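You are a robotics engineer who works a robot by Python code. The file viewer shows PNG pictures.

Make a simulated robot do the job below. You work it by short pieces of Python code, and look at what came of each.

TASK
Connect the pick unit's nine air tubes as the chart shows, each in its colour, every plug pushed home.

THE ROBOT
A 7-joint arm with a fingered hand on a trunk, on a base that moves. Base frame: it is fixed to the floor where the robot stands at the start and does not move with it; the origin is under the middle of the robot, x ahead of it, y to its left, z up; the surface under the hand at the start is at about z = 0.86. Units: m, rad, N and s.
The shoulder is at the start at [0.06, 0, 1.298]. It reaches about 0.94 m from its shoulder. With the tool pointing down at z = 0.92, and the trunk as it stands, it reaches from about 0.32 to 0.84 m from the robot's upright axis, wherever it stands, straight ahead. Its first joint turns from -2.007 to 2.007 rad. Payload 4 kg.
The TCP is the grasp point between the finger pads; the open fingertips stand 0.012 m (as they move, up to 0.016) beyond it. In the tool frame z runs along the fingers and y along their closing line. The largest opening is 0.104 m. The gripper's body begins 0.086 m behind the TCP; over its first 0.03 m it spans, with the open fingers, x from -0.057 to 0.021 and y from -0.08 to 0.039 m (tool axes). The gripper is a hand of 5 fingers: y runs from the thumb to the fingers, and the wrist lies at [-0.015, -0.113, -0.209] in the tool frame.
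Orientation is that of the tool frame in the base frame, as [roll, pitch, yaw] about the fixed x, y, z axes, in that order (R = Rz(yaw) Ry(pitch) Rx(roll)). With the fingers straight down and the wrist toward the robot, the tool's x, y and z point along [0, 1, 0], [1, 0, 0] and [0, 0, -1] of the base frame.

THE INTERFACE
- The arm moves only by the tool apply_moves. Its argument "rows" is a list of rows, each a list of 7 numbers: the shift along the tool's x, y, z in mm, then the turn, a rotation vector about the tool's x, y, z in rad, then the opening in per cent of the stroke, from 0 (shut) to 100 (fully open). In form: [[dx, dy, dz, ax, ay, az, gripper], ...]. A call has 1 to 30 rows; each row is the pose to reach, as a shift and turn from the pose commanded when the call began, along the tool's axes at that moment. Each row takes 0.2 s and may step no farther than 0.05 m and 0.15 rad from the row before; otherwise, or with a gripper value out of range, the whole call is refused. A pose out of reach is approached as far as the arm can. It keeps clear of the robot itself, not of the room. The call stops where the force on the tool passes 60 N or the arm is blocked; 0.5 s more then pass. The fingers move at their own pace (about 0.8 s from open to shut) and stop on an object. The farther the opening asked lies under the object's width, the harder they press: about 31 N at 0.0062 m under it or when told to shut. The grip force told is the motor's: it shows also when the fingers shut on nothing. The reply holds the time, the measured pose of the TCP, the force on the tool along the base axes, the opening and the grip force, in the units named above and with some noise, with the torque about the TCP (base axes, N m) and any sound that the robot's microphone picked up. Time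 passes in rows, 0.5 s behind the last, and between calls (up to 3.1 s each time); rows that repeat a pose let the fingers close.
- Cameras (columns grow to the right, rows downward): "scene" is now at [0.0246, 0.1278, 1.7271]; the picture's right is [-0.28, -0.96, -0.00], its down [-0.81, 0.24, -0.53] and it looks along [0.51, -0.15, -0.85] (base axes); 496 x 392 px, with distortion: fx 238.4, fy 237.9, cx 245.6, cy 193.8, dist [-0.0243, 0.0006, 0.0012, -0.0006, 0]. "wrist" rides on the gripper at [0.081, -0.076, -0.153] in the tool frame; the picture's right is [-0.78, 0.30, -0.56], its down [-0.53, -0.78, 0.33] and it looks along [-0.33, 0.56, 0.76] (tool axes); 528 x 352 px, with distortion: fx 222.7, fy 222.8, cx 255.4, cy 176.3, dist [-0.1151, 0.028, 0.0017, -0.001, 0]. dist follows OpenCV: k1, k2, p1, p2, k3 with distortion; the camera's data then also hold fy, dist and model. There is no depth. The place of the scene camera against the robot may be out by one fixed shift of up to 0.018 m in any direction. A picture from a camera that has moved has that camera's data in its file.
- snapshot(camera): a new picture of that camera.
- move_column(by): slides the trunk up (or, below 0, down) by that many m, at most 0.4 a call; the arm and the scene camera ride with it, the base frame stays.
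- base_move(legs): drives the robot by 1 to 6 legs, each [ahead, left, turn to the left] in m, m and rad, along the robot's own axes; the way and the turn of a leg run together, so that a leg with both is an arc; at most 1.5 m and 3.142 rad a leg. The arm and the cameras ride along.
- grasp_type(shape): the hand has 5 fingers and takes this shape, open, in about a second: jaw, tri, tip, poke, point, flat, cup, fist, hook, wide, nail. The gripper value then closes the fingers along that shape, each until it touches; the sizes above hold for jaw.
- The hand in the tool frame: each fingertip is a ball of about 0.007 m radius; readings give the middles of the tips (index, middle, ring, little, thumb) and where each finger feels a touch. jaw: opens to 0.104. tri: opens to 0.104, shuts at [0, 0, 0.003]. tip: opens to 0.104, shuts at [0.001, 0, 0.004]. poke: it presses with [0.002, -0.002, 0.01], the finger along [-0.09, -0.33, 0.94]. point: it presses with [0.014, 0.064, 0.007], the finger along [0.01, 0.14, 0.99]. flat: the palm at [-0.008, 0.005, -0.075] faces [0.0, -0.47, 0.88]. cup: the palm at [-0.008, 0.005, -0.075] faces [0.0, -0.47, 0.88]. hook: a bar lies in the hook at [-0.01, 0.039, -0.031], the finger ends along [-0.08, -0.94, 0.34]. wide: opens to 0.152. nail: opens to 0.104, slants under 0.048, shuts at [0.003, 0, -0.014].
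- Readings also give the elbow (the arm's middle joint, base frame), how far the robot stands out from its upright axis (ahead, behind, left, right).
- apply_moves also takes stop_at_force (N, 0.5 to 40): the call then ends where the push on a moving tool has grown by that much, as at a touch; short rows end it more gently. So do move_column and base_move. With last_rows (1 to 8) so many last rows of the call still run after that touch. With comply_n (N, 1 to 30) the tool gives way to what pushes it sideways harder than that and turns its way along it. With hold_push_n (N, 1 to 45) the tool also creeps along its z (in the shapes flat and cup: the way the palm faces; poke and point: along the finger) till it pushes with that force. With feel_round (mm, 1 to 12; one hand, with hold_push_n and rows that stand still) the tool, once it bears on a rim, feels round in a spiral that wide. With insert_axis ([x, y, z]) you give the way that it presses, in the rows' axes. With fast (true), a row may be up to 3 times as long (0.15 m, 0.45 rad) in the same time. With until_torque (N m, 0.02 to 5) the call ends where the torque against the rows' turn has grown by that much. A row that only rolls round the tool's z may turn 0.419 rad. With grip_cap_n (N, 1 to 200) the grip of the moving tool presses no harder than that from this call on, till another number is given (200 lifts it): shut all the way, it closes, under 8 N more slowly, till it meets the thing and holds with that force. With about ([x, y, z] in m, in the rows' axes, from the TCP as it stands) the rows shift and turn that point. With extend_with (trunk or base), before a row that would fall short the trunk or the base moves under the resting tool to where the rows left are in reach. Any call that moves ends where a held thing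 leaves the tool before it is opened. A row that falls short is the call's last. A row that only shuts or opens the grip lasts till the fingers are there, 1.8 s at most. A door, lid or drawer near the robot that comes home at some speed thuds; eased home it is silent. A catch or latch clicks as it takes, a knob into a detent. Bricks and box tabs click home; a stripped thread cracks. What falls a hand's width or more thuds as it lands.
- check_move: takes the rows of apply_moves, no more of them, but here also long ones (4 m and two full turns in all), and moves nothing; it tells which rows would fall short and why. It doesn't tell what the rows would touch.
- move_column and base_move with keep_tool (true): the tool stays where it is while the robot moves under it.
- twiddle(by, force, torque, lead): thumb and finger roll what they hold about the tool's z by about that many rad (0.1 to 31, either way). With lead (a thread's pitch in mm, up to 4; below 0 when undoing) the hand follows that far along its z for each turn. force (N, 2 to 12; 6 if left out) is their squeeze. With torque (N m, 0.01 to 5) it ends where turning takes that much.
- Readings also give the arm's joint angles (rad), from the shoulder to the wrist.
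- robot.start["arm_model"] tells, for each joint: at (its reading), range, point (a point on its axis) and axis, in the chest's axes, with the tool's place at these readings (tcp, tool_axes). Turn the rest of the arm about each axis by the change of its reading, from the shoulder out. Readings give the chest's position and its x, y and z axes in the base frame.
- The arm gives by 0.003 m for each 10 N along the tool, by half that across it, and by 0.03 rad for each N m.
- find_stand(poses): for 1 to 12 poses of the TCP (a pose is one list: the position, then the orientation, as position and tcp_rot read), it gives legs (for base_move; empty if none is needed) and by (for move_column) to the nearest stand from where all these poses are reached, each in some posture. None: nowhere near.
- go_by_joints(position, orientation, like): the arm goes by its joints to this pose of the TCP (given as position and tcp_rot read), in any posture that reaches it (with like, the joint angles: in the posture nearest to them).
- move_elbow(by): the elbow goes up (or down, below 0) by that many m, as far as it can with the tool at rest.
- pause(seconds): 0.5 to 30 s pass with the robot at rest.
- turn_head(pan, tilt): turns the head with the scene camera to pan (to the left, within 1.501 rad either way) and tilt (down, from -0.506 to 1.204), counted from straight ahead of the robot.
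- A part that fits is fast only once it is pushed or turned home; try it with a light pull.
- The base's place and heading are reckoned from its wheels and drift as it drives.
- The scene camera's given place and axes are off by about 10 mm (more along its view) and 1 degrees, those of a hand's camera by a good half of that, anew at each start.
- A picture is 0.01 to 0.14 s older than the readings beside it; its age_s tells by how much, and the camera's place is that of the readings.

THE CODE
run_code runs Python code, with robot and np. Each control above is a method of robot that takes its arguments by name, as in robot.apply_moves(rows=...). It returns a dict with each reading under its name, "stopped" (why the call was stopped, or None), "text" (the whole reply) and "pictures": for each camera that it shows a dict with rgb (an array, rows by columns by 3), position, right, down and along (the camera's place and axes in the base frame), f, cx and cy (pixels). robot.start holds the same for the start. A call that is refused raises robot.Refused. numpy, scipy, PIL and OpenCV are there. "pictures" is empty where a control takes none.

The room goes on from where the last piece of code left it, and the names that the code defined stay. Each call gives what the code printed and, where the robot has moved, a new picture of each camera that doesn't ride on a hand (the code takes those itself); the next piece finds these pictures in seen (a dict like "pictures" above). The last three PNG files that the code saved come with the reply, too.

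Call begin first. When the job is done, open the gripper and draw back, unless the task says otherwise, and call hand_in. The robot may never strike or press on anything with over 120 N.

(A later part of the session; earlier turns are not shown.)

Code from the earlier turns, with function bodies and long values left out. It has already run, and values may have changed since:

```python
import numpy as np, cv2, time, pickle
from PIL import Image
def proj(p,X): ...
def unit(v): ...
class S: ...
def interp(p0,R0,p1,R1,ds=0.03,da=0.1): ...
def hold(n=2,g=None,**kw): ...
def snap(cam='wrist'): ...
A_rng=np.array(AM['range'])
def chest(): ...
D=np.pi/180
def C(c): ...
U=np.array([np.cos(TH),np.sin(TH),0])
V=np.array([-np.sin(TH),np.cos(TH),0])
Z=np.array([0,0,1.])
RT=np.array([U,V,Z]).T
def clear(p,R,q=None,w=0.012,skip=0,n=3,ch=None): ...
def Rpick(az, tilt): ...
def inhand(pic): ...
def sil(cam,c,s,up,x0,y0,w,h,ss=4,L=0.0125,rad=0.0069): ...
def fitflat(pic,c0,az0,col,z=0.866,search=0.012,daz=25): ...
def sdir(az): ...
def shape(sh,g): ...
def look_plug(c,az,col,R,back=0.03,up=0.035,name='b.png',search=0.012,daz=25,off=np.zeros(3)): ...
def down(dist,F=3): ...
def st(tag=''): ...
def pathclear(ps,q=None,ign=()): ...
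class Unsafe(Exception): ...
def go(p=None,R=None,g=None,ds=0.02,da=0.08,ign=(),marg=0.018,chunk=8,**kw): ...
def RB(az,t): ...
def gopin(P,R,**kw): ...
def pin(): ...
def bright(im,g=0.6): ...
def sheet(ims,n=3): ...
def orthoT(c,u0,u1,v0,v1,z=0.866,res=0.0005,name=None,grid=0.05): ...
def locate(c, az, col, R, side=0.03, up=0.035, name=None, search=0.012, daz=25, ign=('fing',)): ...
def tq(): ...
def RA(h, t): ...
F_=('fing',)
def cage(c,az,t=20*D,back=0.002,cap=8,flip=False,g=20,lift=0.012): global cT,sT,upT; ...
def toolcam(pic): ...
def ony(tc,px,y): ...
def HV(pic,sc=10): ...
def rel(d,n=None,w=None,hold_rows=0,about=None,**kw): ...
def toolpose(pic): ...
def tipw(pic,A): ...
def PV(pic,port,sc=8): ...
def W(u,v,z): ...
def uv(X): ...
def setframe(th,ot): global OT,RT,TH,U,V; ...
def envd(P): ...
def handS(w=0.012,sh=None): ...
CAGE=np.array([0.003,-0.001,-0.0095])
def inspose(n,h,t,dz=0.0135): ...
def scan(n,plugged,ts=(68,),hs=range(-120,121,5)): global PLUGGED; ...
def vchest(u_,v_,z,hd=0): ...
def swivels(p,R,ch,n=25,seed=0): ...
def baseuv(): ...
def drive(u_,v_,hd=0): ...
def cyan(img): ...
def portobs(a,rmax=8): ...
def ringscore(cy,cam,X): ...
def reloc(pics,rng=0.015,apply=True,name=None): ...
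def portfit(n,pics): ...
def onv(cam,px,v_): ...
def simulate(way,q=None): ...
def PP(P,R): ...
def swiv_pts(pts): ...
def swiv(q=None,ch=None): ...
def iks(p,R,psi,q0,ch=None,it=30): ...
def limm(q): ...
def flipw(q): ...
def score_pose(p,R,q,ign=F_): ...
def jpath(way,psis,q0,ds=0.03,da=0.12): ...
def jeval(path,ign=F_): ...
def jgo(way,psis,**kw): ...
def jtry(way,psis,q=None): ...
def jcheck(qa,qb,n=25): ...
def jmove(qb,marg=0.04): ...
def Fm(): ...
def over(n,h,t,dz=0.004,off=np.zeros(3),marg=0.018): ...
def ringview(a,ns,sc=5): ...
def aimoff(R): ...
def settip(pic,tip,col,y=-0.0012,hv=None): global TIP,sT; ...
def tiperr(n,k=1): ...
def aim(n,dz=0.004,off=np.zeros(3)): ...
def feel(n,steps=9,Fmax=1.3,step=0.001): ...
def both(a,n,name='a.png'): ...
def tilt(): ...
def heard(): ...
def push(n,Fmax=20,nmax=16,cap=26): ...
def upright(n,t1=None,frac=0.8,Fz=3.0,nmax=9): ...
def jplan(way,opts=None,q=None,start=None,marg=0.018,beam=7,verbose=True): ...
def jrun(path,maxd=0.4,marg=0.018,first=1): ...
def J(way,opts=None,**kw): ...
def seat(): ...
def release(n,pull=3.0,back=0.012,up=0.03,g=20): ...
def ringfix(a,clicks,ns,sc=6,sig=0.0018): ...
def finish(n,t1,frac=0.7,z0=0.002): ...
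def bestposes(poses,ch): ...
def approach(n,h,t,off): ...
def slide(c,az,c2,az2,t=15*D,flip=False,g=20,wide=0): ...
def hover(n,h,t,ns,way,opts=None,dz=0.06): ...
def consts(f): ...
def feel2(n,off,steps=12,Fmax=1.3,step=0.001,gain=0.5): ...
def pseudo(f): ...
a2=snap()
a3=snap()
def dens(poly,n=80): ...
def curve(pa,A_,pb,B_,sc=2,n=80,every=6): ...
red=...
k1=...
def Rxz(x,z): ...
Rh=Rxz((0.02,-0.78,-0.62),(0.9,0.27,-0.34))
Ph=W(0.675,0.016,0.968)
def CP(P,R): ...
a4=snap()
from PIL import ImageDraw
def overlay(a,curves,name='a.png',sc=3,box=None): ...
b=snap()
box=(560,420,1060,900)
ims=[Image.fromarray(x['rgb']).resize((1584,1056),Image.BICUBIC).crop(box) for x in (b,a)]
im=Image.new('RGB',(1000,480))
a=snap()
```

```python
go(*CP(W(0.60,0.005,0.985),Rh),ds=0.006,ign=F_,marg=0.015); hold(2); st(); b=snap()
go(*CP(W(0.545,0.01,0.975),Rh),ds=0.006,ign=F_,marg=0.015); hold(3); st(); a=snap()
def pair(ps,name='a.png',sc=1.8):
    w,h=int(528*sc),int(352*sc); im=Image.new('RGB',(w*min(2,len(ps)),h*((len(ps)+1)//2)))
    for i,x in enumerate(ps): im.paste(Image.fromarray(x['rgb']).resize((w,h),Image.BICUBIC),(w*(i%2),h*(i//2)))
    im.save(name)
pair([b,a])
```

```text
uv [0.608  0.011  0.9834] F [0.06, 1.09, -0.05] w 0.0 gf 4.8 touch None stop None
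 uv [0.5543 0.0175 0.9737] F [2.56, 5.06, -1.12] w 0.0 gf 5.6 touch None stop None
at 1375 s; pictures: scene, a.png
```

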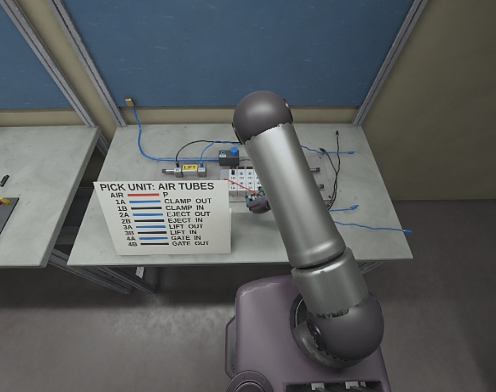

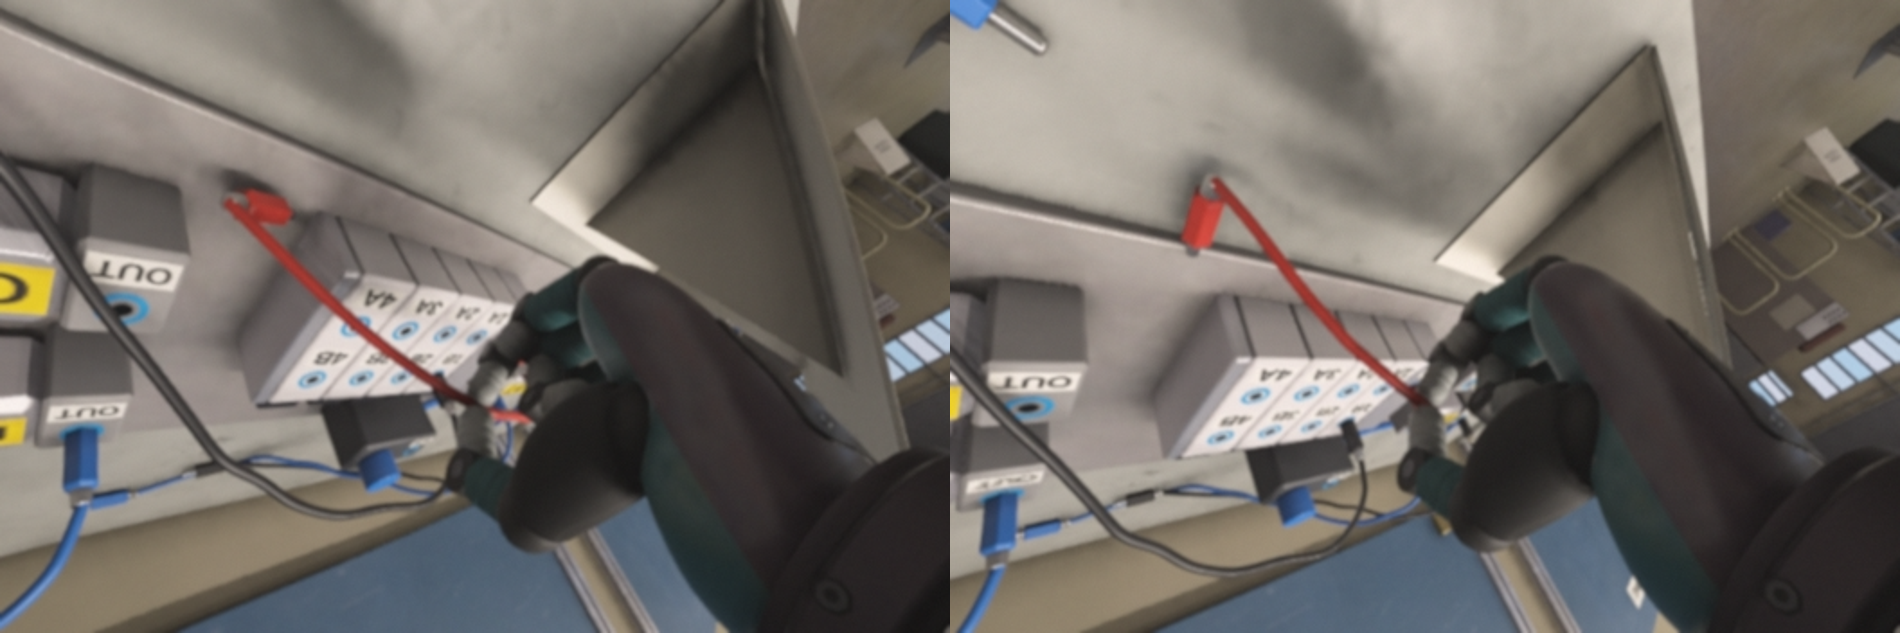

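```python
go(*CP(W(0.548,0.028,0.972),Rh),ds=0.005,ign=F_,marg=0.015); st()
go(*CP(W(0.522,0.055,0.968),Rh),ds=0.005,ign=F_,marg=0.015); hold(2); st(); b=snap(); print(clear(S.p,S.R,S.q))
pair([b])
```

```text
uv [0.5536 0.0305 0.969 ] F [1.2, 0.5, -0.3] w 0.0 gf 4.7 touch None stop None
Traceback (most recent call last):
  File "code129", line 3, in <module>
    go(*CP(W(0.522,0.055,0.968),Rh),ds=0.005,ign=F_,marg=0.015); hold(2); st(); b=snap(); print(clear(S.p,S.R,S.q))
    ~~^^^^^^^^^^^^^^^^^^^^^^^^^^^^^^^^^^^^^^^^^^^^^^^^^^^^^^^^^
Unsafe: clearance (0.0103, 'chart', 'h41', 7, 0.0103) ik 0.0001
at 1377 s; pictures: scene
```

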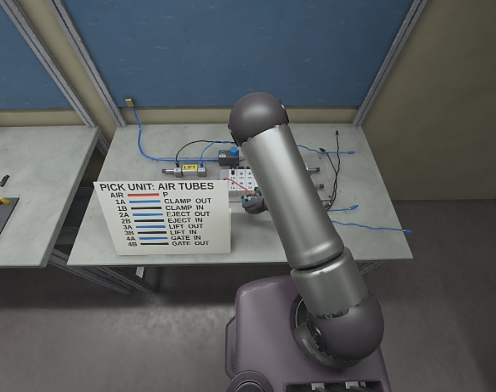

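```python
for P_,x_,z_ in [((0.535,0.038,0.965),(-0.35,-0.68,-0.62),(0.75,0.2,-0.63)),((0.535,0.038,0.96),(-0.4,-0.7,-0.55),(0.45,0.4,-0.8)),((0.535,0.038,0.955),(-0.45,-0.7,-0.5),(0.3,0.45,-0.85)),((0.535,0.038,0.965),(-0.2,-0.72,-0.62),(0.7,0.35,-0.63))]:
    R_=Rxz(x_,z_); p_,_=CP(W(*P_),R_); print(pathclear(interp(S.p,S.R,p_,R_),ign=F_)[:2])
a=snap(); pair([a])
```

```text
((0.031, 'chart', 'h42', 4, 0.031), np.float64(6.906583214598928e-06))
((0.044, 'chart', 'h41', 2, 0.044), np.float64(1.9363734225130565e-05))
((0.0454, 'chart', 'h41', 1, 0.0454), np.float64(1.8894093181314345e-05))
((0.0381, 'chart', 'h41', 4, 0.0381), np.float64(8.4130683749937e-06))
at 1377 s; pictures: a.png
```

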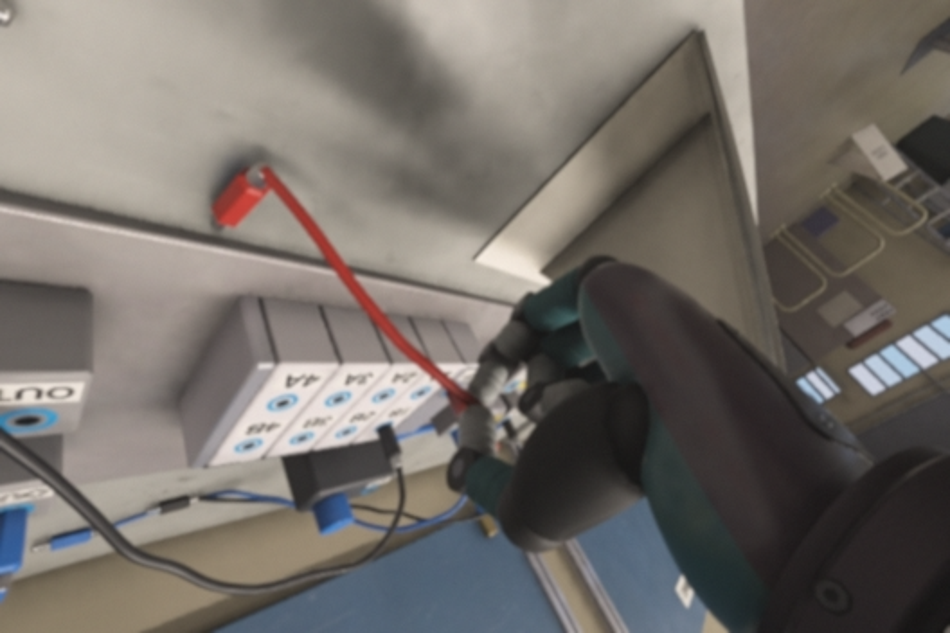

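```python
R_=Rxz((-0.4,-0.62,-0.62),(0.45,0.45,-0.77))
go(*CP(W(0.538,0.042,0.962),R_),ds=0.005,da=0.04,ign=F_,marg=0.015); hold(2); st(); b=snap()
go(*CP(W(0.538,0.044,0.948),R_),ds=0.004,da=0.04,ign=F_,marg=0.015); hold(2); st(); a=snap()
pair([b,a])
```

```text
uv [0.5443 0.0484 0.9594] F [0.39, -0.28, -0.31] w 0.0 gf 4.7 touch None stop None
 uv [0.5425 0.0526 0.9417] F [0.11, -0.07, 0.04] w 0.0 gf 4.5 touch None stop None
at 1385 s; pictures: scene, a.png
```

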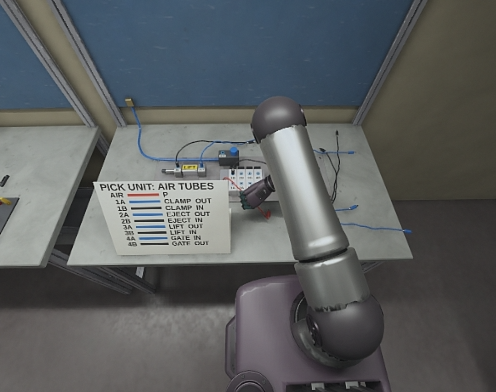

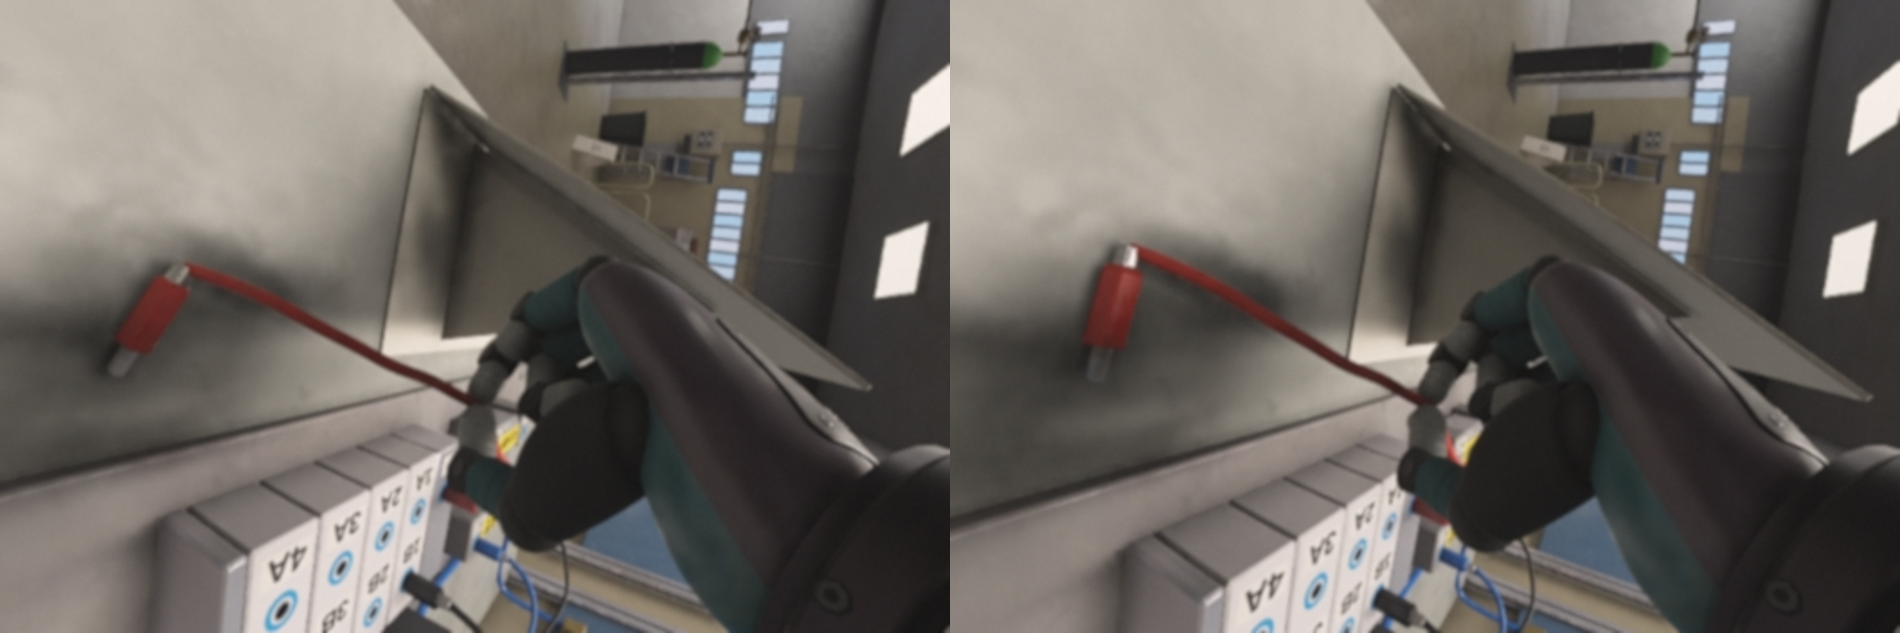

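```python
hold(5,40); go(S.p-S.R[:,2]*0.08,S.R,ds=0.01,ign=F_,marg=0.015); hold(2); st(); a=snap(); pair([a])
orthoT(C(a),0.38,0.66,-0.22,0.14,res=0.0005,name='b.png')
```

```text
uv [0.5073 0.0136 1.0023] F [0.11, 0.3, -0.1] w 0.0415 gf 0.0 touch None stop None
at 1390 s; pictures: scene, a.png, b.png
```

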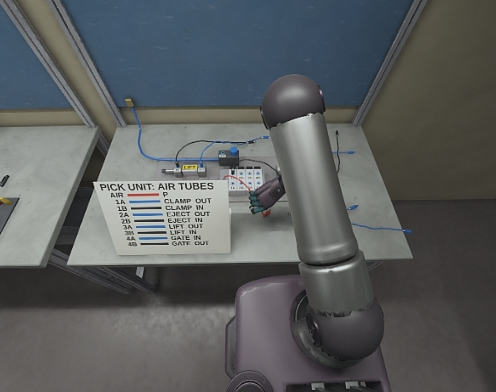

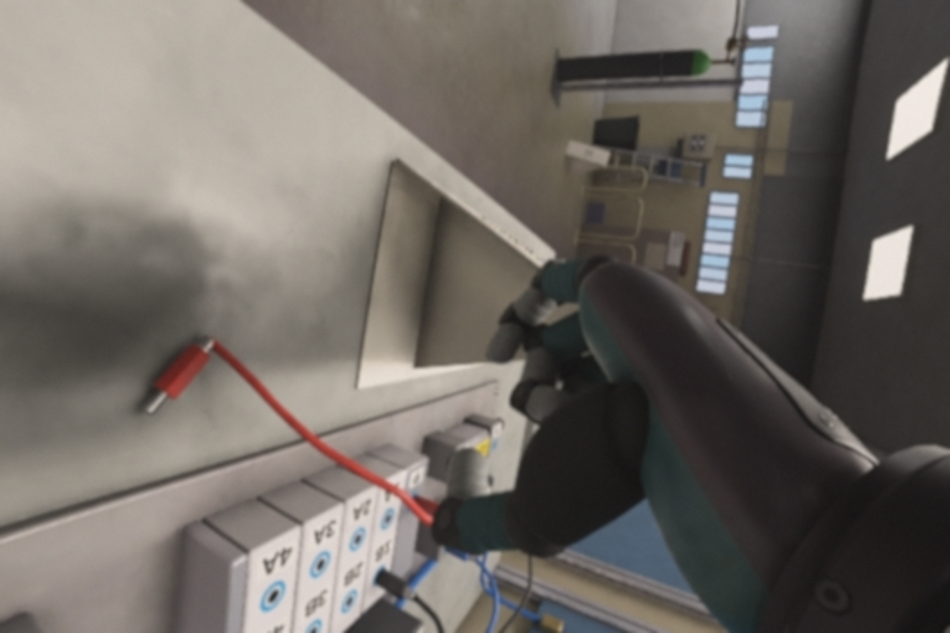

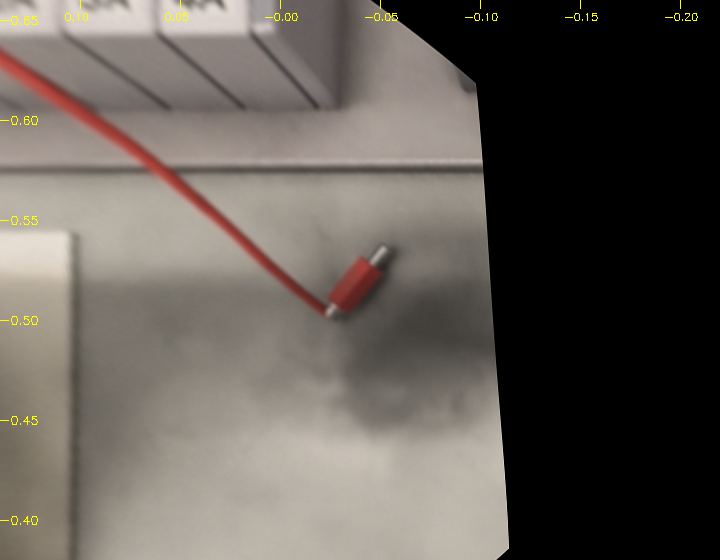

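```python
r1=curve(a2,[(497,185),(515,172),(540,180),(558,210),(570,255),(560,300),(555,345),(545,380),(541,445)],a3,[(291,52),(305,30),(330,20),(370,30),(410,60),(440,105),(460,150),(485,200),(500,215),(520,233)],every=8)
print(r1.round(3))
def knobd(p,R):
    H=handS(0.012,'nail'); P=np.array([uv(x) for x in p+H[:,:3]@R.T]); r=np.hypot(P[:,0]-0.783,P[:,1]-0.096)-0.017; z=P[:,2]-0.957
    d=np.where((r>0)&(z>0),np.hypot(r,z),np.maximum(r,z))-H[:,3]; o=envd(p+H[:,:3]@R.T); o.pop('knob')
    b=min((float((v-H[:,3]).min()),k) for k,v in o.items())
    return round(d.min()*1000,1),int(d.argmin()),round(b[0]*1000,1),b[1]
for h in (-45,-40,70,75,80,85,90,95,100):
    print(h,[knobd(*inspose('AIR',h,t)) for t in (72,66,60)])
ch=chest(); print(uv(ch[0]))
for su in (0.04,0.12,0.2):
    print(su,bestposes([PP(W(0.51,-0.03,0.87),Rpick(235*D,15*D)),inspose('AIR',85,70),inspose('AIR',85,70,0.1),inspose('AIR',-40,68)],vchest(su+uv(ch[0])[0]-0.036,-0.10,ch[0][2])))
```

```text
[[0.728 0.233 0.936 0.006]
 [0.74  0.232 0.965 0.   ]
 [0.767 0.226 0.975 0.   ]
 [0.768 0.192 0.995 0.   ]
 [0.801 0.193 0.976 0.   ]
 [0.831 0.184 0.958 0.   ]
 [0.84  0.153 0.948 0.001]
 [0.856 0.128 0.928 0.002]
 [0.88  0.112 0.9   0.   ]
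 [0.891 0.083 0.882 0.   ]
 [0.914 0.059 0.859 0.   ]
 [0.923 0.02  0.861 0.001]
 [0.911 0.008 0.877 0.005]]
-45 [(np.float64(15.1), 13, -9.4, 'clamp'), (np.float64(14.6), 13, 2.1, 'clamp'), (np.float64(14.0), 13, 7.7, 'reg')]
-40 [(np.float64(12.2), 13, 6.5, 'reg'), (np.float64(11.8), 13, 7.2, 'reg'), (np.float64(11.2), 13, 7.7, 'reg')]
70 [(np.float64(-1.7), 19, 5.7, 'reg'), (np.float64(2.0), 19, 6.7, 'reg'), (np.float64(6.5), 19, 7.6, 'reg')]
75 [(np.float64(1.1), 19, 5.7, 'reg'), (np.float64(4.4), 19, 6.7, 'reg'), (np.float64(8.4), 19, 7.6, 'reg')]
80 [(np.float64(4.5), 19, 5.7, 'reg'), (np.float64(7.2), 19, 6.7, 'reg'), (np.float64(10.9), 19, 7.6, 'reg')]
85 [(np.float64(3.5), 50, 5.7, 'reg'), (np.float64(8.1), 50, 6.7, 'reg'), (np.float64(13.2), 23, 7.6, 'reg')]
90 [(np.float64(1.6), 50, 5.7, 'reg'), (np.float64(6.7), 50, 6.7, 'reg'), (np.float64(11.7), 9, 7.6, 'reg')]
95 [(np.float64(0.4), 50, 5.7, 'reg'), (np.float64(5.6), 9, 6.7, 'reg'), (np.float64(8.6), 9, 7.6, 'reg')]
100 [(np.float64(-0.2), 50, 5.5, 'reg'), (np.float64(2.3), 9, 6.7, 'reg'), (np.float64(5.9), 8, 7.6, 'reg')]
[ 0.042  -0.095   1.3084]
0.04 ['0:89 20:89 40:89 60:89 80:89', '', '', '0:-31 20:-24 40:-19 60:-10 80:-2']
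0.12 ['0:89 20:89 40:89 60:89 80:89', '', '', '0:-8 20:1 40:7 60:13 80:21']
0.2 ['0:89 20:89 40:89 60:89 80:89', '0:97 20:97 40:97 60:97 80:95', '0:97 20:97 40:97 60:97', '0:10 20:24 40:32 60:37 80:43']
at 1390 s; pictures: none, as the robot has not moved
```

```python
c=W(0.518,-0.038,0.866); az=320*D
R=Rpick(310*D,10*D)
J([PP(W(0.51,-0.03,1.03),Rpick(270*D,-10*D)),PP(W(0.495,-0.03,0.96),R)]); shape('tip',20)
c,az=locate(c,az,'red',R,side=0.02,up=0.06,name='a.png'); a=snap(); pair([a],'b.png')
```

```text
Traceback (most recent call last):
  File "code134", line 4, in <module>
    J([PP(W(0.51,-0.03,1.03),Rpick(270*D,-10*D)),PP(W(0.495,-0.03,0.96),R)]); shape('tip',20)
    ~^^^^^^^^^^^^^^^^^^^^^^^^^^^^^^^^^^^^^^^^^^^^^^^^^^^^^^^^^^^^^^^^^^^^^^^
Unsafe: no way to waypoint 1: [(-25, 'lim', np.float64(-0.17), np.float64(0.0)), (0, 'lim', np.float64(-0.65), np.float64(0.0)), (20, 'lim', np.float64(-0.99), np.float64(0.0)), (40, 'lim', np.float64(-1.28), np.float64(0.0)), (60, 'lim', np.float64(-1.54), np.float64(0.0)), (80, 'lim', np.float64(-1.79), np.float64(0.0))]
at 1390 s; pictures: none, as the robot has not moved
```

```python
for az_ in (50,60,70,80,140,210,220,230,240,250,260,270):
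    p_,R_=PP(W(0.50,-0.035,0.868),Rpick(az_*D,12*D))
    out=[]
    for psi in (-50,-25,0,25,50):
        q,e=iks(p_,R_,psi*D,np.array([-0.2,0.9,-0.4,1.7,-1.5,-1.0,0.0]),it=60); q[[4,6]]=(q[[4,6]]+np.pi)%(2*np.pi)-np.pi
        out.append('%d:%.2f/%.2f'%(psi,limm(q),limm(flipw(q))) if e<0.002 else '-')
    print(az_,out,clear(p_,R_,n=3)[1:])
pseudo(limm); print(S.q)
```

```text
50 ['-50:0.67/-0.16', '-25:0.67/0.22', '0:0.67/0.33', '25:0.67/-0.04', '50:0.67/0.10'] [(0.0285, 'chart', 'h58'), (0.0352, 'plate', 'h6')]
60 ['-50:0.65/-0.23', '-25:0.65/0.00', '0:0.65/0.14', '25:0.65/-0.12', '50:0.65/0.12'] [(0.0314, 'plate', 'h6'), (0.0323, 'chart', 'h58')]
70 ['-50:0.64/-0.24', '-25:0.64/-0.19', '0:0.64/-0.08', '25:0.64/-0.07', '50:0.64/-0.02'] [(0.0288, 'plate', 'h6'), (0.0416, 'chart', 'h58')]
80 ['-50:0.65/-0.12', '-25:0.65/-0.18', '0:0.65/-0.27', '25:0.65/-0.20', '50:0.65/-0.13'] [(0.0273, 'plate', 'h6'), (0.0485, 'manif', 'h6')]
140 ['-50:0.73/0.63', '-25:0.92/0.48', '0:0.92/0.38', '25:0.92/0.40', '50:0.11/0.92'] [(0.02, 'plate', 'h35'), (0.0341, 'manif', 'h41')]
210 ['-50:0.54/0.25', '-25:0.68/0.36', '0:0.24/0.57', '25:-0.27/0.86', '50:0.22/0.95'] [(0.0232, 'plate', 'h37'), (0.037, 'manif', 'h44')]
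220 ['-50:0.53/0.18', '-25:0.58/0.31', '0:0.14/0.52', '25:-0.21/0.79', '50:0.27/0.86'] [(0.0267, 'plate', 'h37'), (0.0373, 'manif', 'h54')]
230 ['-50:0.52/0.10', '-25:0.48/0.24', '0:0.05/0.46', '25:-0.13/0.72', '50:0.32/0.77'] [(0.0277, 'plate', 'h16'), (0.0348, 'manif', 'h54')]
240 ['-50:0.52/0.02', '-25:0.40/0.17', '0:-0.04/0.39', '25:-0.05/0.65', '50:0.38/0.71'] [(0.024, 'plate', 'h16'), (0.0348, 'manif', 'h54')]
250 ['-50:0.54/-0.08', '-25:0.31/0.09', '0:-0.13/0.32', '25:0.03/0.57', '50:0.45/0.65'] [(0.0215, 'plate', 'h16'), (0.0357, 'manif', 'h54')]
260 ['-50:0.57/-0.11', '-25:0.22/0.01', '0:-0.22/0.25', '25:0.11/0.50', '50:0.53/0.61'] [(0.0202, 'plate', 'h16'), (0.0366, 'manif', 'h18')]
270 ['-50:0.55/-0.01', '-25:0.14/-0.07', '0:-0.25/0.18', '25:0.19/0.42', '50:0.59/0.59'] [(0.0201, 'plate', 'h16'), (0.0366, 'manif', 'h18')]
limm (q) 
 L16: np .minimum|self q A_rng None None build_slice2 0 build_tuple2 [] - A_rng None None build_slice2 1 build_tuple2 [] q - call2 .min|self call0 return_value
[-0.272  1.035 -0.469  1.826 -1.777 -1.292 -0.749]
at 1390 s; pictures: none, as the robot has not moved
```

```python
R=Rpick(140*D,10*D)
J([PP(W(0.51,-0.05,1.05),Rpick(220*D,-10*D)),PP(W(0.52,-0.05,1.04),R)]); shape('tip',20)
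c,az=locate(c,az,'red',R,side=0.01,up=0.09,name='a.png'); a=snap(); pair([a],'b.png')
```

```text
plan psi [-24. -25. -25.] clr (0.0816, 'chart', 'h39', 0) lim 0.67 q1 [-0.26  0.91 -0.55  1.92 -1.54 -1.01  0.9 ]
plug uv [ 0.5171 -0.0396  0.866 ] az 320.8 q 0.69
at 1401 s; pictures: scene, a.png, b.png
```

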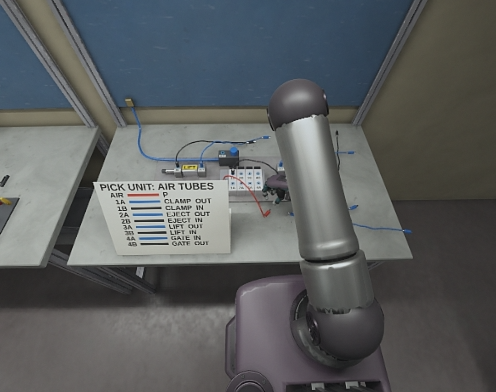

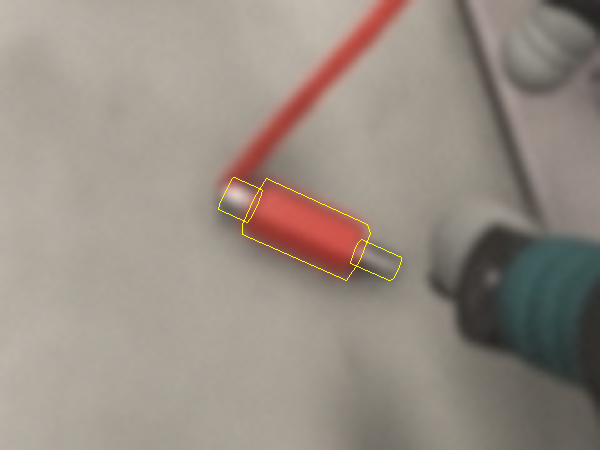

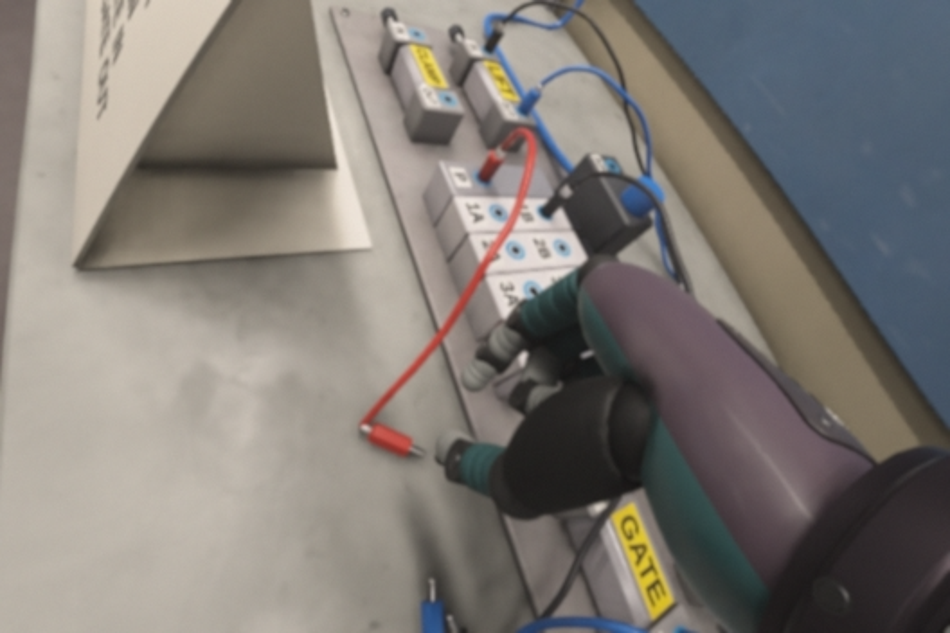

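```python
slide(c+sdir(az)*0.002,az,W(0.497,-0.046,0.866),238*D,t=8*D,flip=True)
gopin(pin()+Z*0.05-V*0.03,S.R,ign=F_); hold(2); a=snap(); pair([a],'b.png')
c,az=fitflat(a,W(0.498,-0.044,0.866),238*D,'red',z=0.866,search=0.02,daz=35)[:2]; print(uv(c),az/D)
```

```text
down: z 0.8716 stopped None
slide uv [ 0.5193 -0.0428  0.8721] F [-0.03, 0.16, 0.68] w 0.0075 gf 4.1 touch [[-0.0004, 0.0079, 0.0065], None, None, None, [0.0002, -0.0061, 0.0067]] stop None
slid uv [ 0.4965 -0.0445  0.8734] F [0.9, 0.9, 2.5] w 0.0086 gf 4.0 touch [[0.0007, 0.0055, 0.0062], None, None, None, [0.0009, -0.0056, 0.0066]] stop None
[ 0.4987 -0.0415  0.866 ] 251.51659508841527
at 1421 s; pictures: scene, b.png
```

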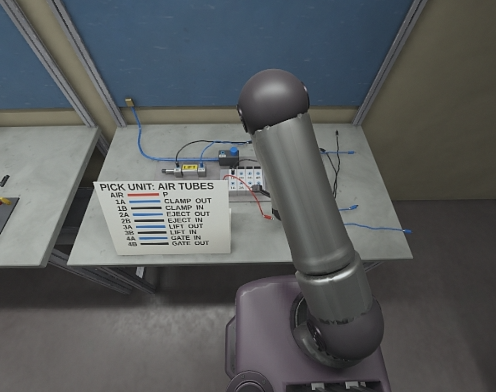

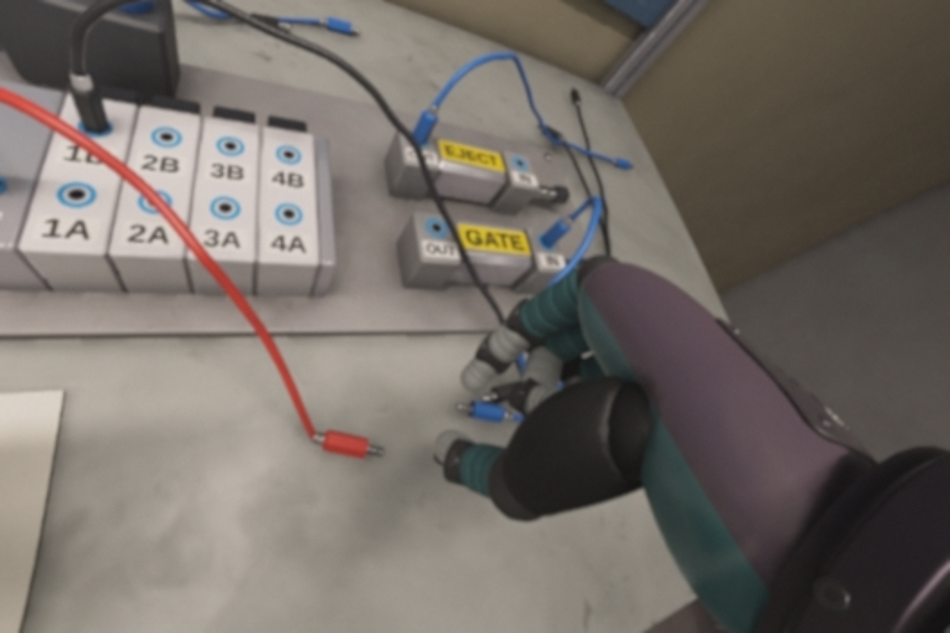

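```python
def branch(poses,ch,psis=(-50,-25,0,25,50,75)):
    for p_,R_ in poses:
        out=[]
        for psi in psis:
            q,e=iks(p_,R_,psi*D,np.array([-0.2,0.9,-0.4,1.7,-1.5,-1.0,0.0]),ch,it=80); q[[4,6]]=(q[[4,6]]+np.pi)%(2*np.pi)-np.pi
            if q[5]>0: q=flipw(q)
            out.append('%d:%.2f/%.2f(%.1f,%.1f,%.1f)'%(psi,limm(q),limm(flipw(q)),*q[4:]) if e<0.002 else '-')
        print(' ',*out)
branch([PP(c,Rpick(251*D,12*D)),PP(W(0.55,-0.01,1.04),RA(71*D,30*D)),PP(W(0.58,0.0,1.06),RA(80*D,70*D))],chest())
branch([PP(W(0.74,0.0,1.06),RA(80*D,70*D)),inspose('AIR',85,74,0.06),inspose('AIR',85,66)],vchest(0.206,-0.1,1.308))
branch([inspose('AIR',85,74,0.06),inspose('AIR',85,66)],vchest(0.246,-0.1,1.308))
print(A_rng)
```

```text
-50:0.54/-0.09(-2.2,-1.5,0.0) -25:0.29/0.08(-2.6,-1.3,0.2) 0:-0.15/0.31(-3.0,-1.2,0.4) 25:0.04/0.56(2.8,-1.2,0.7) 50:0.47/0.65(2.4,-1.4,0.9) 75:0.46/0.46(2.0,-1.6,1.0)
  -50:0.21/0.21(-1.9,-1.8,-0.5) -25:0.46/0.29(-2.2,-1.5,-0.4) 0:0.32/0.09(-2.5,-1.4,-0.2) 25:-0.09/-0.11(-3.0,-1.2,0.0) 50:-0.03/0.19(2.9,-1.3,0.3) 75:0.37/0.44(2.5,-1.4,0.6)
  -50:-0.19/-0.19(-1.6,-2.2,-1.0) -25:0.04/0.04(-1.9,-2.0,-0.9) 0:0.24/0.24(-2.3,-1.8,-0.8) 25:0.24/0.38(-2.6,-1.6,-0.6) 50:-0.13/0.26(-3.0,-1.5,-0.4) 75:-0.06/0.03(2.9,-1.6,-0.2)
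  -50:-0.18/-0.18(-1.6,-2.2,-1.0) -25:0.05/0.05(-1.9,-2.0,-0.9) 0:0.25/0.25(-2.3,-1.8,-0.8) 25:0.25/0.40(-2.6,-1.6,-0.6) 50:-0.12/0.26(-3.0,-1.5,-0.4) 75:-0.06/0.03(2.9,-1.5,-0.2)
  -50:-0.05/-0.05(-1.2,-2.1,-0.7) -25:0.08/0.08(-1.7,-1.9,-0.7) 0:0.22/0.22(-2.1,-1.8,-0.6) 25:0.32/0.32(-2.5,-1.7,-0.5) 50:-0.01/0.28(-2.9,-1.6,-0.4) 75:-0.14/0.15(3.0,-1.6,-0.3)
  -50:0.05/0.05(-1.3,-2.0,-0.6) -25:0.17/0.17(-1.7,-1.8,-0.6) 0:0.28/0.28(-2.1,-1.7,-0.5) 25:0.30/0.32(-2.6,-1.6,-0.5) 50:-0.11/0.21(-3.0,-1.6,-0.4) 75:-0.03/0.09(2.9,-1.6,-0.2)
  -50:-0.08/-0.08(-1.3,-2.1,-0.8) -25:0.11/0.11(-1.7,-1.9,-0.8) 0:0.30/0.30(-2.1,-1.7,-0.8) 25:0.39/0.44(-2.5,-1.6,-0.7) 50:-0.01/0.34(-2.9,-1.5,-0.5) 75:-0.13/0.14(3.0,-1.5,-0.3)
  -50:0.04/0.04(-1.4,-2.0,-0.8) -25:0.21/0.21(-1.8,-1.8,-0.8) 0:0.38/0.38(-2.2,-1.6,-0.7) 25:0.31/0.42(-2.6,-1.5,-0.6) 50:-0.11/0.26(-3.0,-1.4,-0.4) 75:-0.02/0.07(2.9,-1.4,-0.2)
[[-1.9548  1.9548]
 [-0.3142  2.7053]
 [-2.5656  2.5656]
 [ 0.0349  2.6529]
 [-2.8623  2.8623]
 [-2.0071  2.0071]
 [-3.002   3.002 ]]
at 1421 s; pictures: none, as the robot has not moved
```

```python
R=Rpick(az,12*D)
J([PP(W(0.50,-0.07,1.04),Rpick(100*D,5*D)),PP(W(0.50,-0.06,1.05),Rpick(180*D,5*D)),PP(W(0.50,-0.05,1.02),R)],[None,None,(-25,-35)]); shape('nail',20)
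c,az=locate(c,az,'red',R,side=0.005,up=0.09,name='a.png'); a=snap(); pair([a],'b.png'); print(S.q,swiv()/D)
```

```text
plan psi [-14. -25. -25. -35.] clr (0.0812, 'chart', 'h58', 0) lim 0.36 q1 [-0.53  1.19 -0.65  1.38 -2.5  -1.5   0.09]
plug uv [ 0.5004 -0.0403  0.866 ] az 251.4 q 0.76
[-0.522  1.335 -0.609  1.304 -2.435 -1.435  0.113] -35.71507124266649
at 1437 s; pictures: scene, a.png, b.png
```

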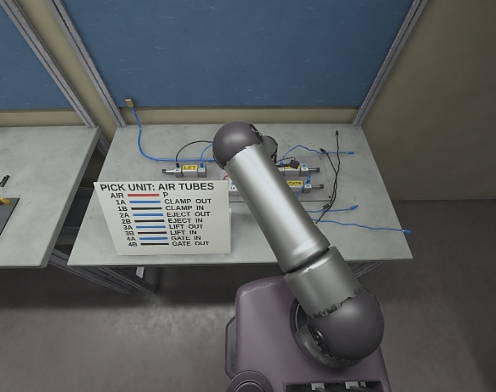

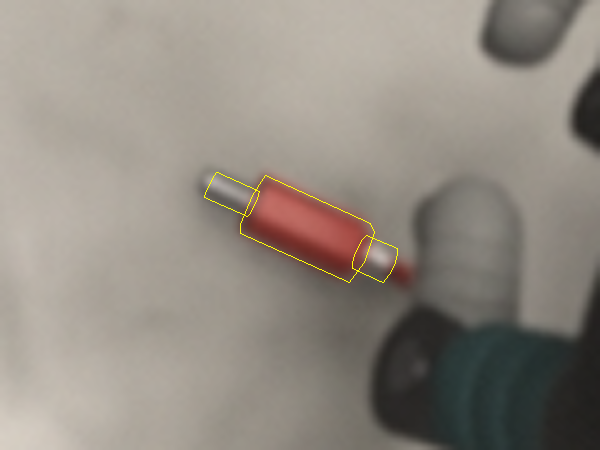

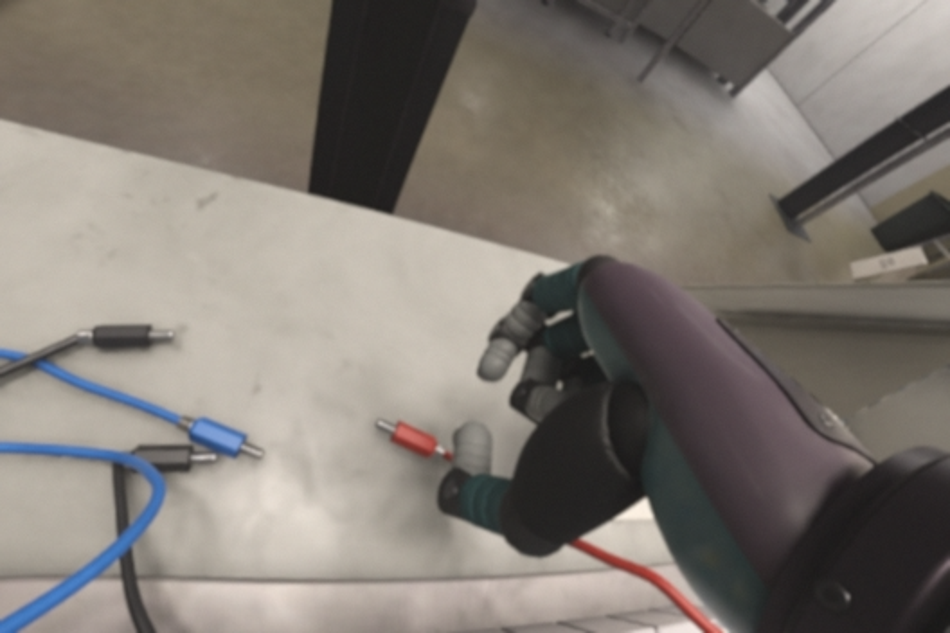

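```python
cage(c,az,t=14*D,back=0.004); seat(); gopin(pin()+Z*0.04,S.R,ign=F_,ds=0.012); hold(2); st(); a=snap(); both(a,'AIR'); print(S.q,swiv()/D)
```

```text
down: z 0.855 stopped [None, None, None, None, [-0.0016, -0.0205, -0.0069]]
  pin z 0.8693966177619286 [[-0.0012, 0.0145, -0.0068], None, None, None, [-0.0021, -0.0207, -0.0083]]
shut uv [ 0.5003 -0.0366  0.8548] F [0.17, -0.01, 2.68] w 0.0078 gf 5.2 touch [[0.0027, 0.0072, -0.0121], None, None, None, [0.0023, -0.0091, -0.0129]] stop None
up uv [ 0.5004 -0.0387  0.8646] F [-0.05, 0.04, -0.2] w 0.0064 gf 4.9 touch [[0.0038, 0.0051, -0.0119], None, None, None, [0.0014, -0.008, -0.0122]] stop None
seated uv [ 0.5004 -0.0387  0.8646] F [-0.02, 0.05, -0.07] w 0.0056 gf 8.4 touch [[0.0029, 0.0046, -0.0113], None, None, None, [0.0019, -0.0096, -0.0123]] stop None
 uv [ 0.5003 -0.0376  0.9026] F [0.22, -0.09, -0.4] w 0.0056 gf 7.9 touch [[0.0038, 0.0048, -0.0115], None, None, None, [0.0021, -0.0086, -0.0122]] stop None
[-0.517  1.443 -0.609  1.216 -2.409 -1.424  0.148] -37.5315818171006
at 1453 s; pictures: scene, a.png
```

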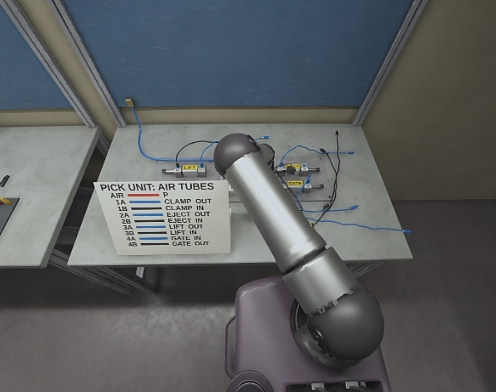

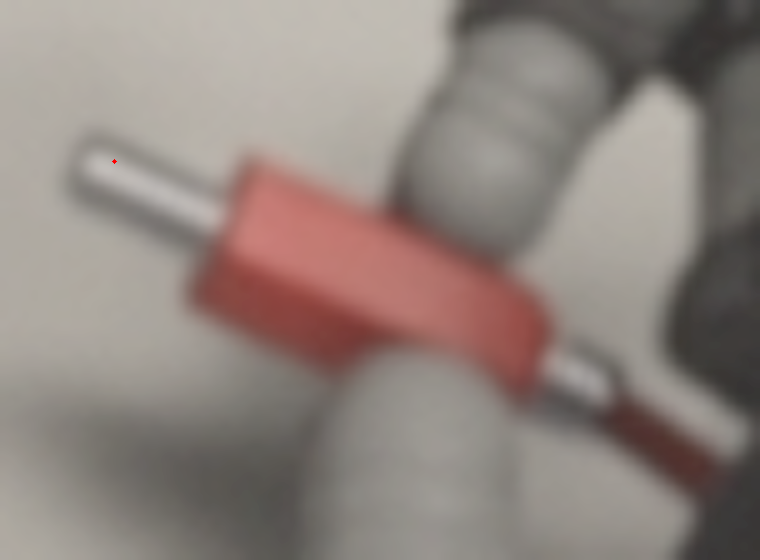

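```python
J([PP(W(0.52,-0.01,0.99),Rpick(251*D,0)),PP(W(0.56,0.03,1.06),RA(75*D,35*D)),PP(W(0.58,0.045,1.07),RA(82*D,66*D))],[(-35,-25),(-20,-10,0),(0,10)]); hold(2); st(); b=snap(); print(S.q,swiv()/D)
both(b,'AIR'); pair([b],'b.png')
```

```text
plan psi [-38. -35. -10.  10.] clr (0.0655, 'chart', 'h41', 5) lim 0.36 q1 [ 0.18  1.25  0.18  1.15 -2.4  -1.64 -0.65]
 uv [0.5819 0.0591 1.067 ] F [-0.32, -0.12, -0.25] w 0.0049 gf 6.4 touch [[0.0029, 0.0046, -0.0105], None, None, None, [0.0019, -0.0088, -0.0102]] stop None
[ 0.157  1.25   0.147  1.15  -2.37  -1.651 -0.665] 8.21196337328866
at 1459 s; pictures: scene, a.png, b.png
```

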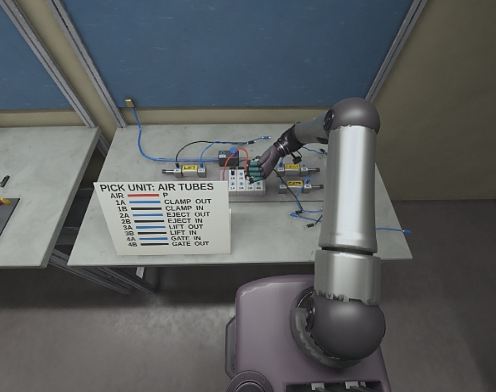

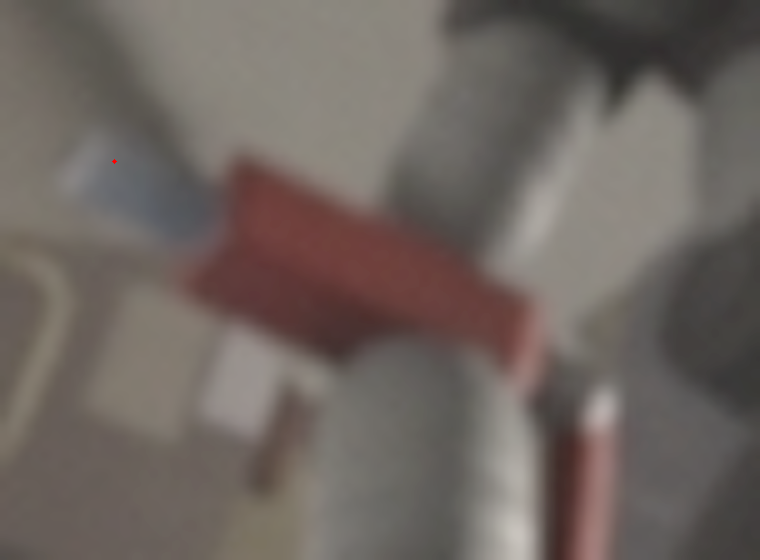

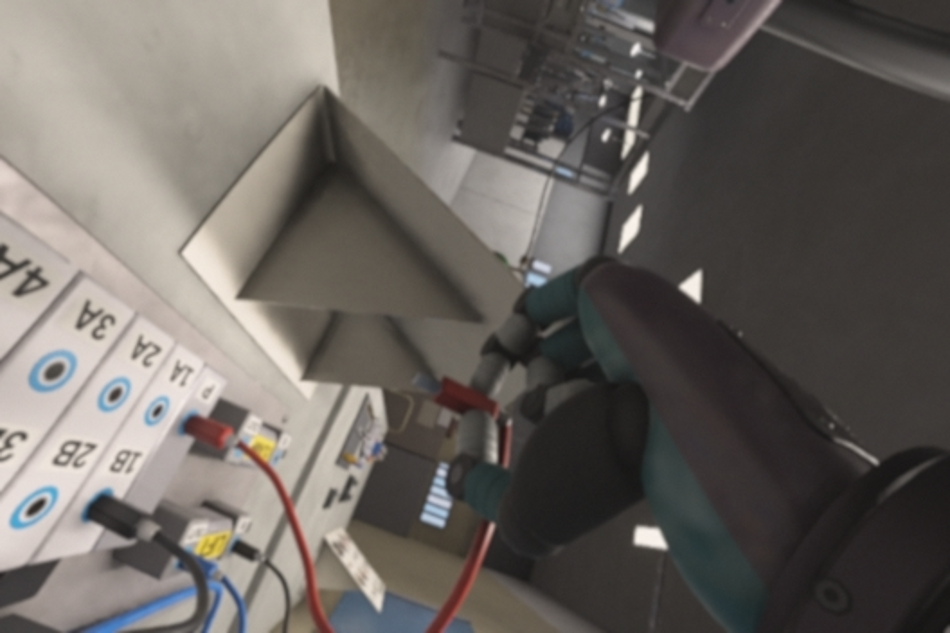

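```python
gopin(W(0.58,0.005,1.068),S.R,ign=F_,ds=0.01); st()
drive(0.13,-0.10); hold(2); st(); b=snap()
gopin(pin()+V*0.035,S.R,ign=F_,ds=0.01)
drive(0.22,-0.10); hold(2); st(); a=snap(); pair([b,a],'b.png'); print(S.q,swiv()/D)
```

```text
uv [0.5823 0.0176 1.0653] F [-1.0, -1.7, 0.4] w 0.0049 gf 6.6 touch [[0.0031, 0.0049, -0.0097], None, None, None, [0.0021, -0.0084, -0.0104]] stop None
base (array([ 0.1347, -0.0973]), np.float64(-0.00032398495643209957)) None
 uv [0.6775 0.0185 1.0659] F [0.08, 0.27, 0.09] w 0.0049 gf 5.9 touch [[0.0032, 0.0042, -0.0104], None, None, None, [0.002, -0.0081, -0.0098]] stop None
base (array([ 0.2178, -0.0987]), np.float64(0.008676015043567908)) None
 uv [0.7629 0.0552 1.0636] F [-0.16, 0.14, -0.03] w 0.0049 gf 6.7 touch [[0.0026, 0.0038, -0.0098], None, None, None, [0.0014, -0.0077, -0.0105]] stop None
[ 0.169  1.253  0.147  1.147 -2.381 -1.658 -0.668] 8.223658852533168
at 1466 s; pictures: scene, b.png
```

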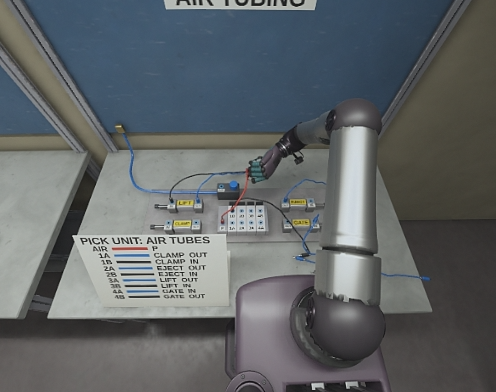

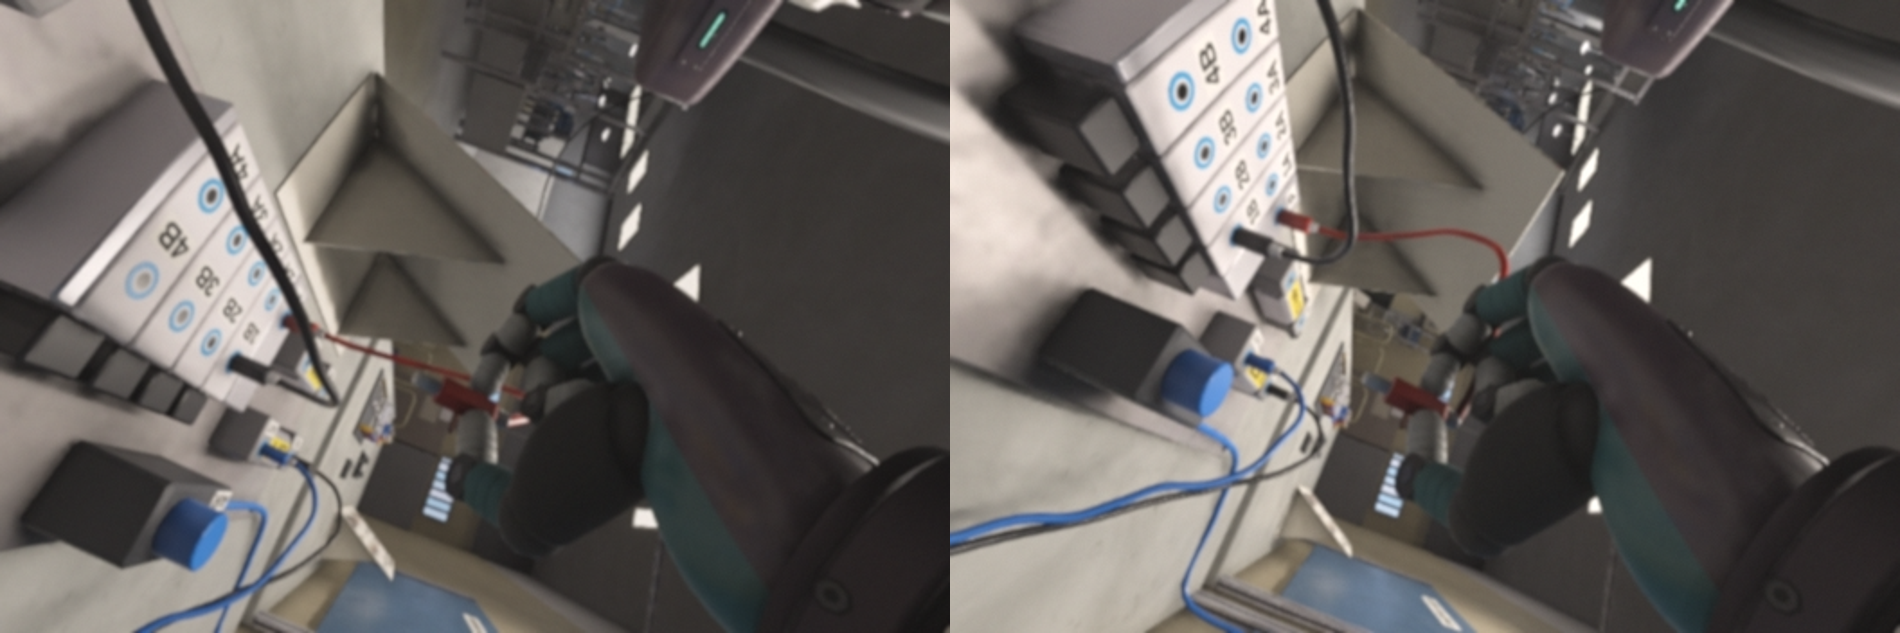

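```python
reloc([a]); ns=['AIR','2B','3B','LO']
a=hover('AIR',86,74,['AIR','1A','2B'],[],[(0,10,20)],dz=0.075); pair([a],'b.png')
```

```text
reloc mm,mm,deg [-4.9628  6.2762  0.2408] score 32.1 [['2A', '2B', '3A', '3B', '4A', '4B']]
plan psi [ 8. 20.] clr (0.0666, 'self', '', 3) lim 0.35 q1 [ 0.05  1.54  0.33  0.81 -2.4  -1.66 -0.61]
 uv [0.7857 0.1542 1.0114] F [0.17, 0.21, 0.03] w 0.0044 gf 10.9 touch [[0.0015, 0.0045, -0.0098], None, None, None, [0.0012, -0.008, -0.0105]] stop None
[(0.0522, 'knob', 'h5'), (0.0667, 'reg', 'h3'), (0.0737, 'plug1B', 'h6')] 17
at 1470 s; pictures: scene, a.png, c.png, b.png
```

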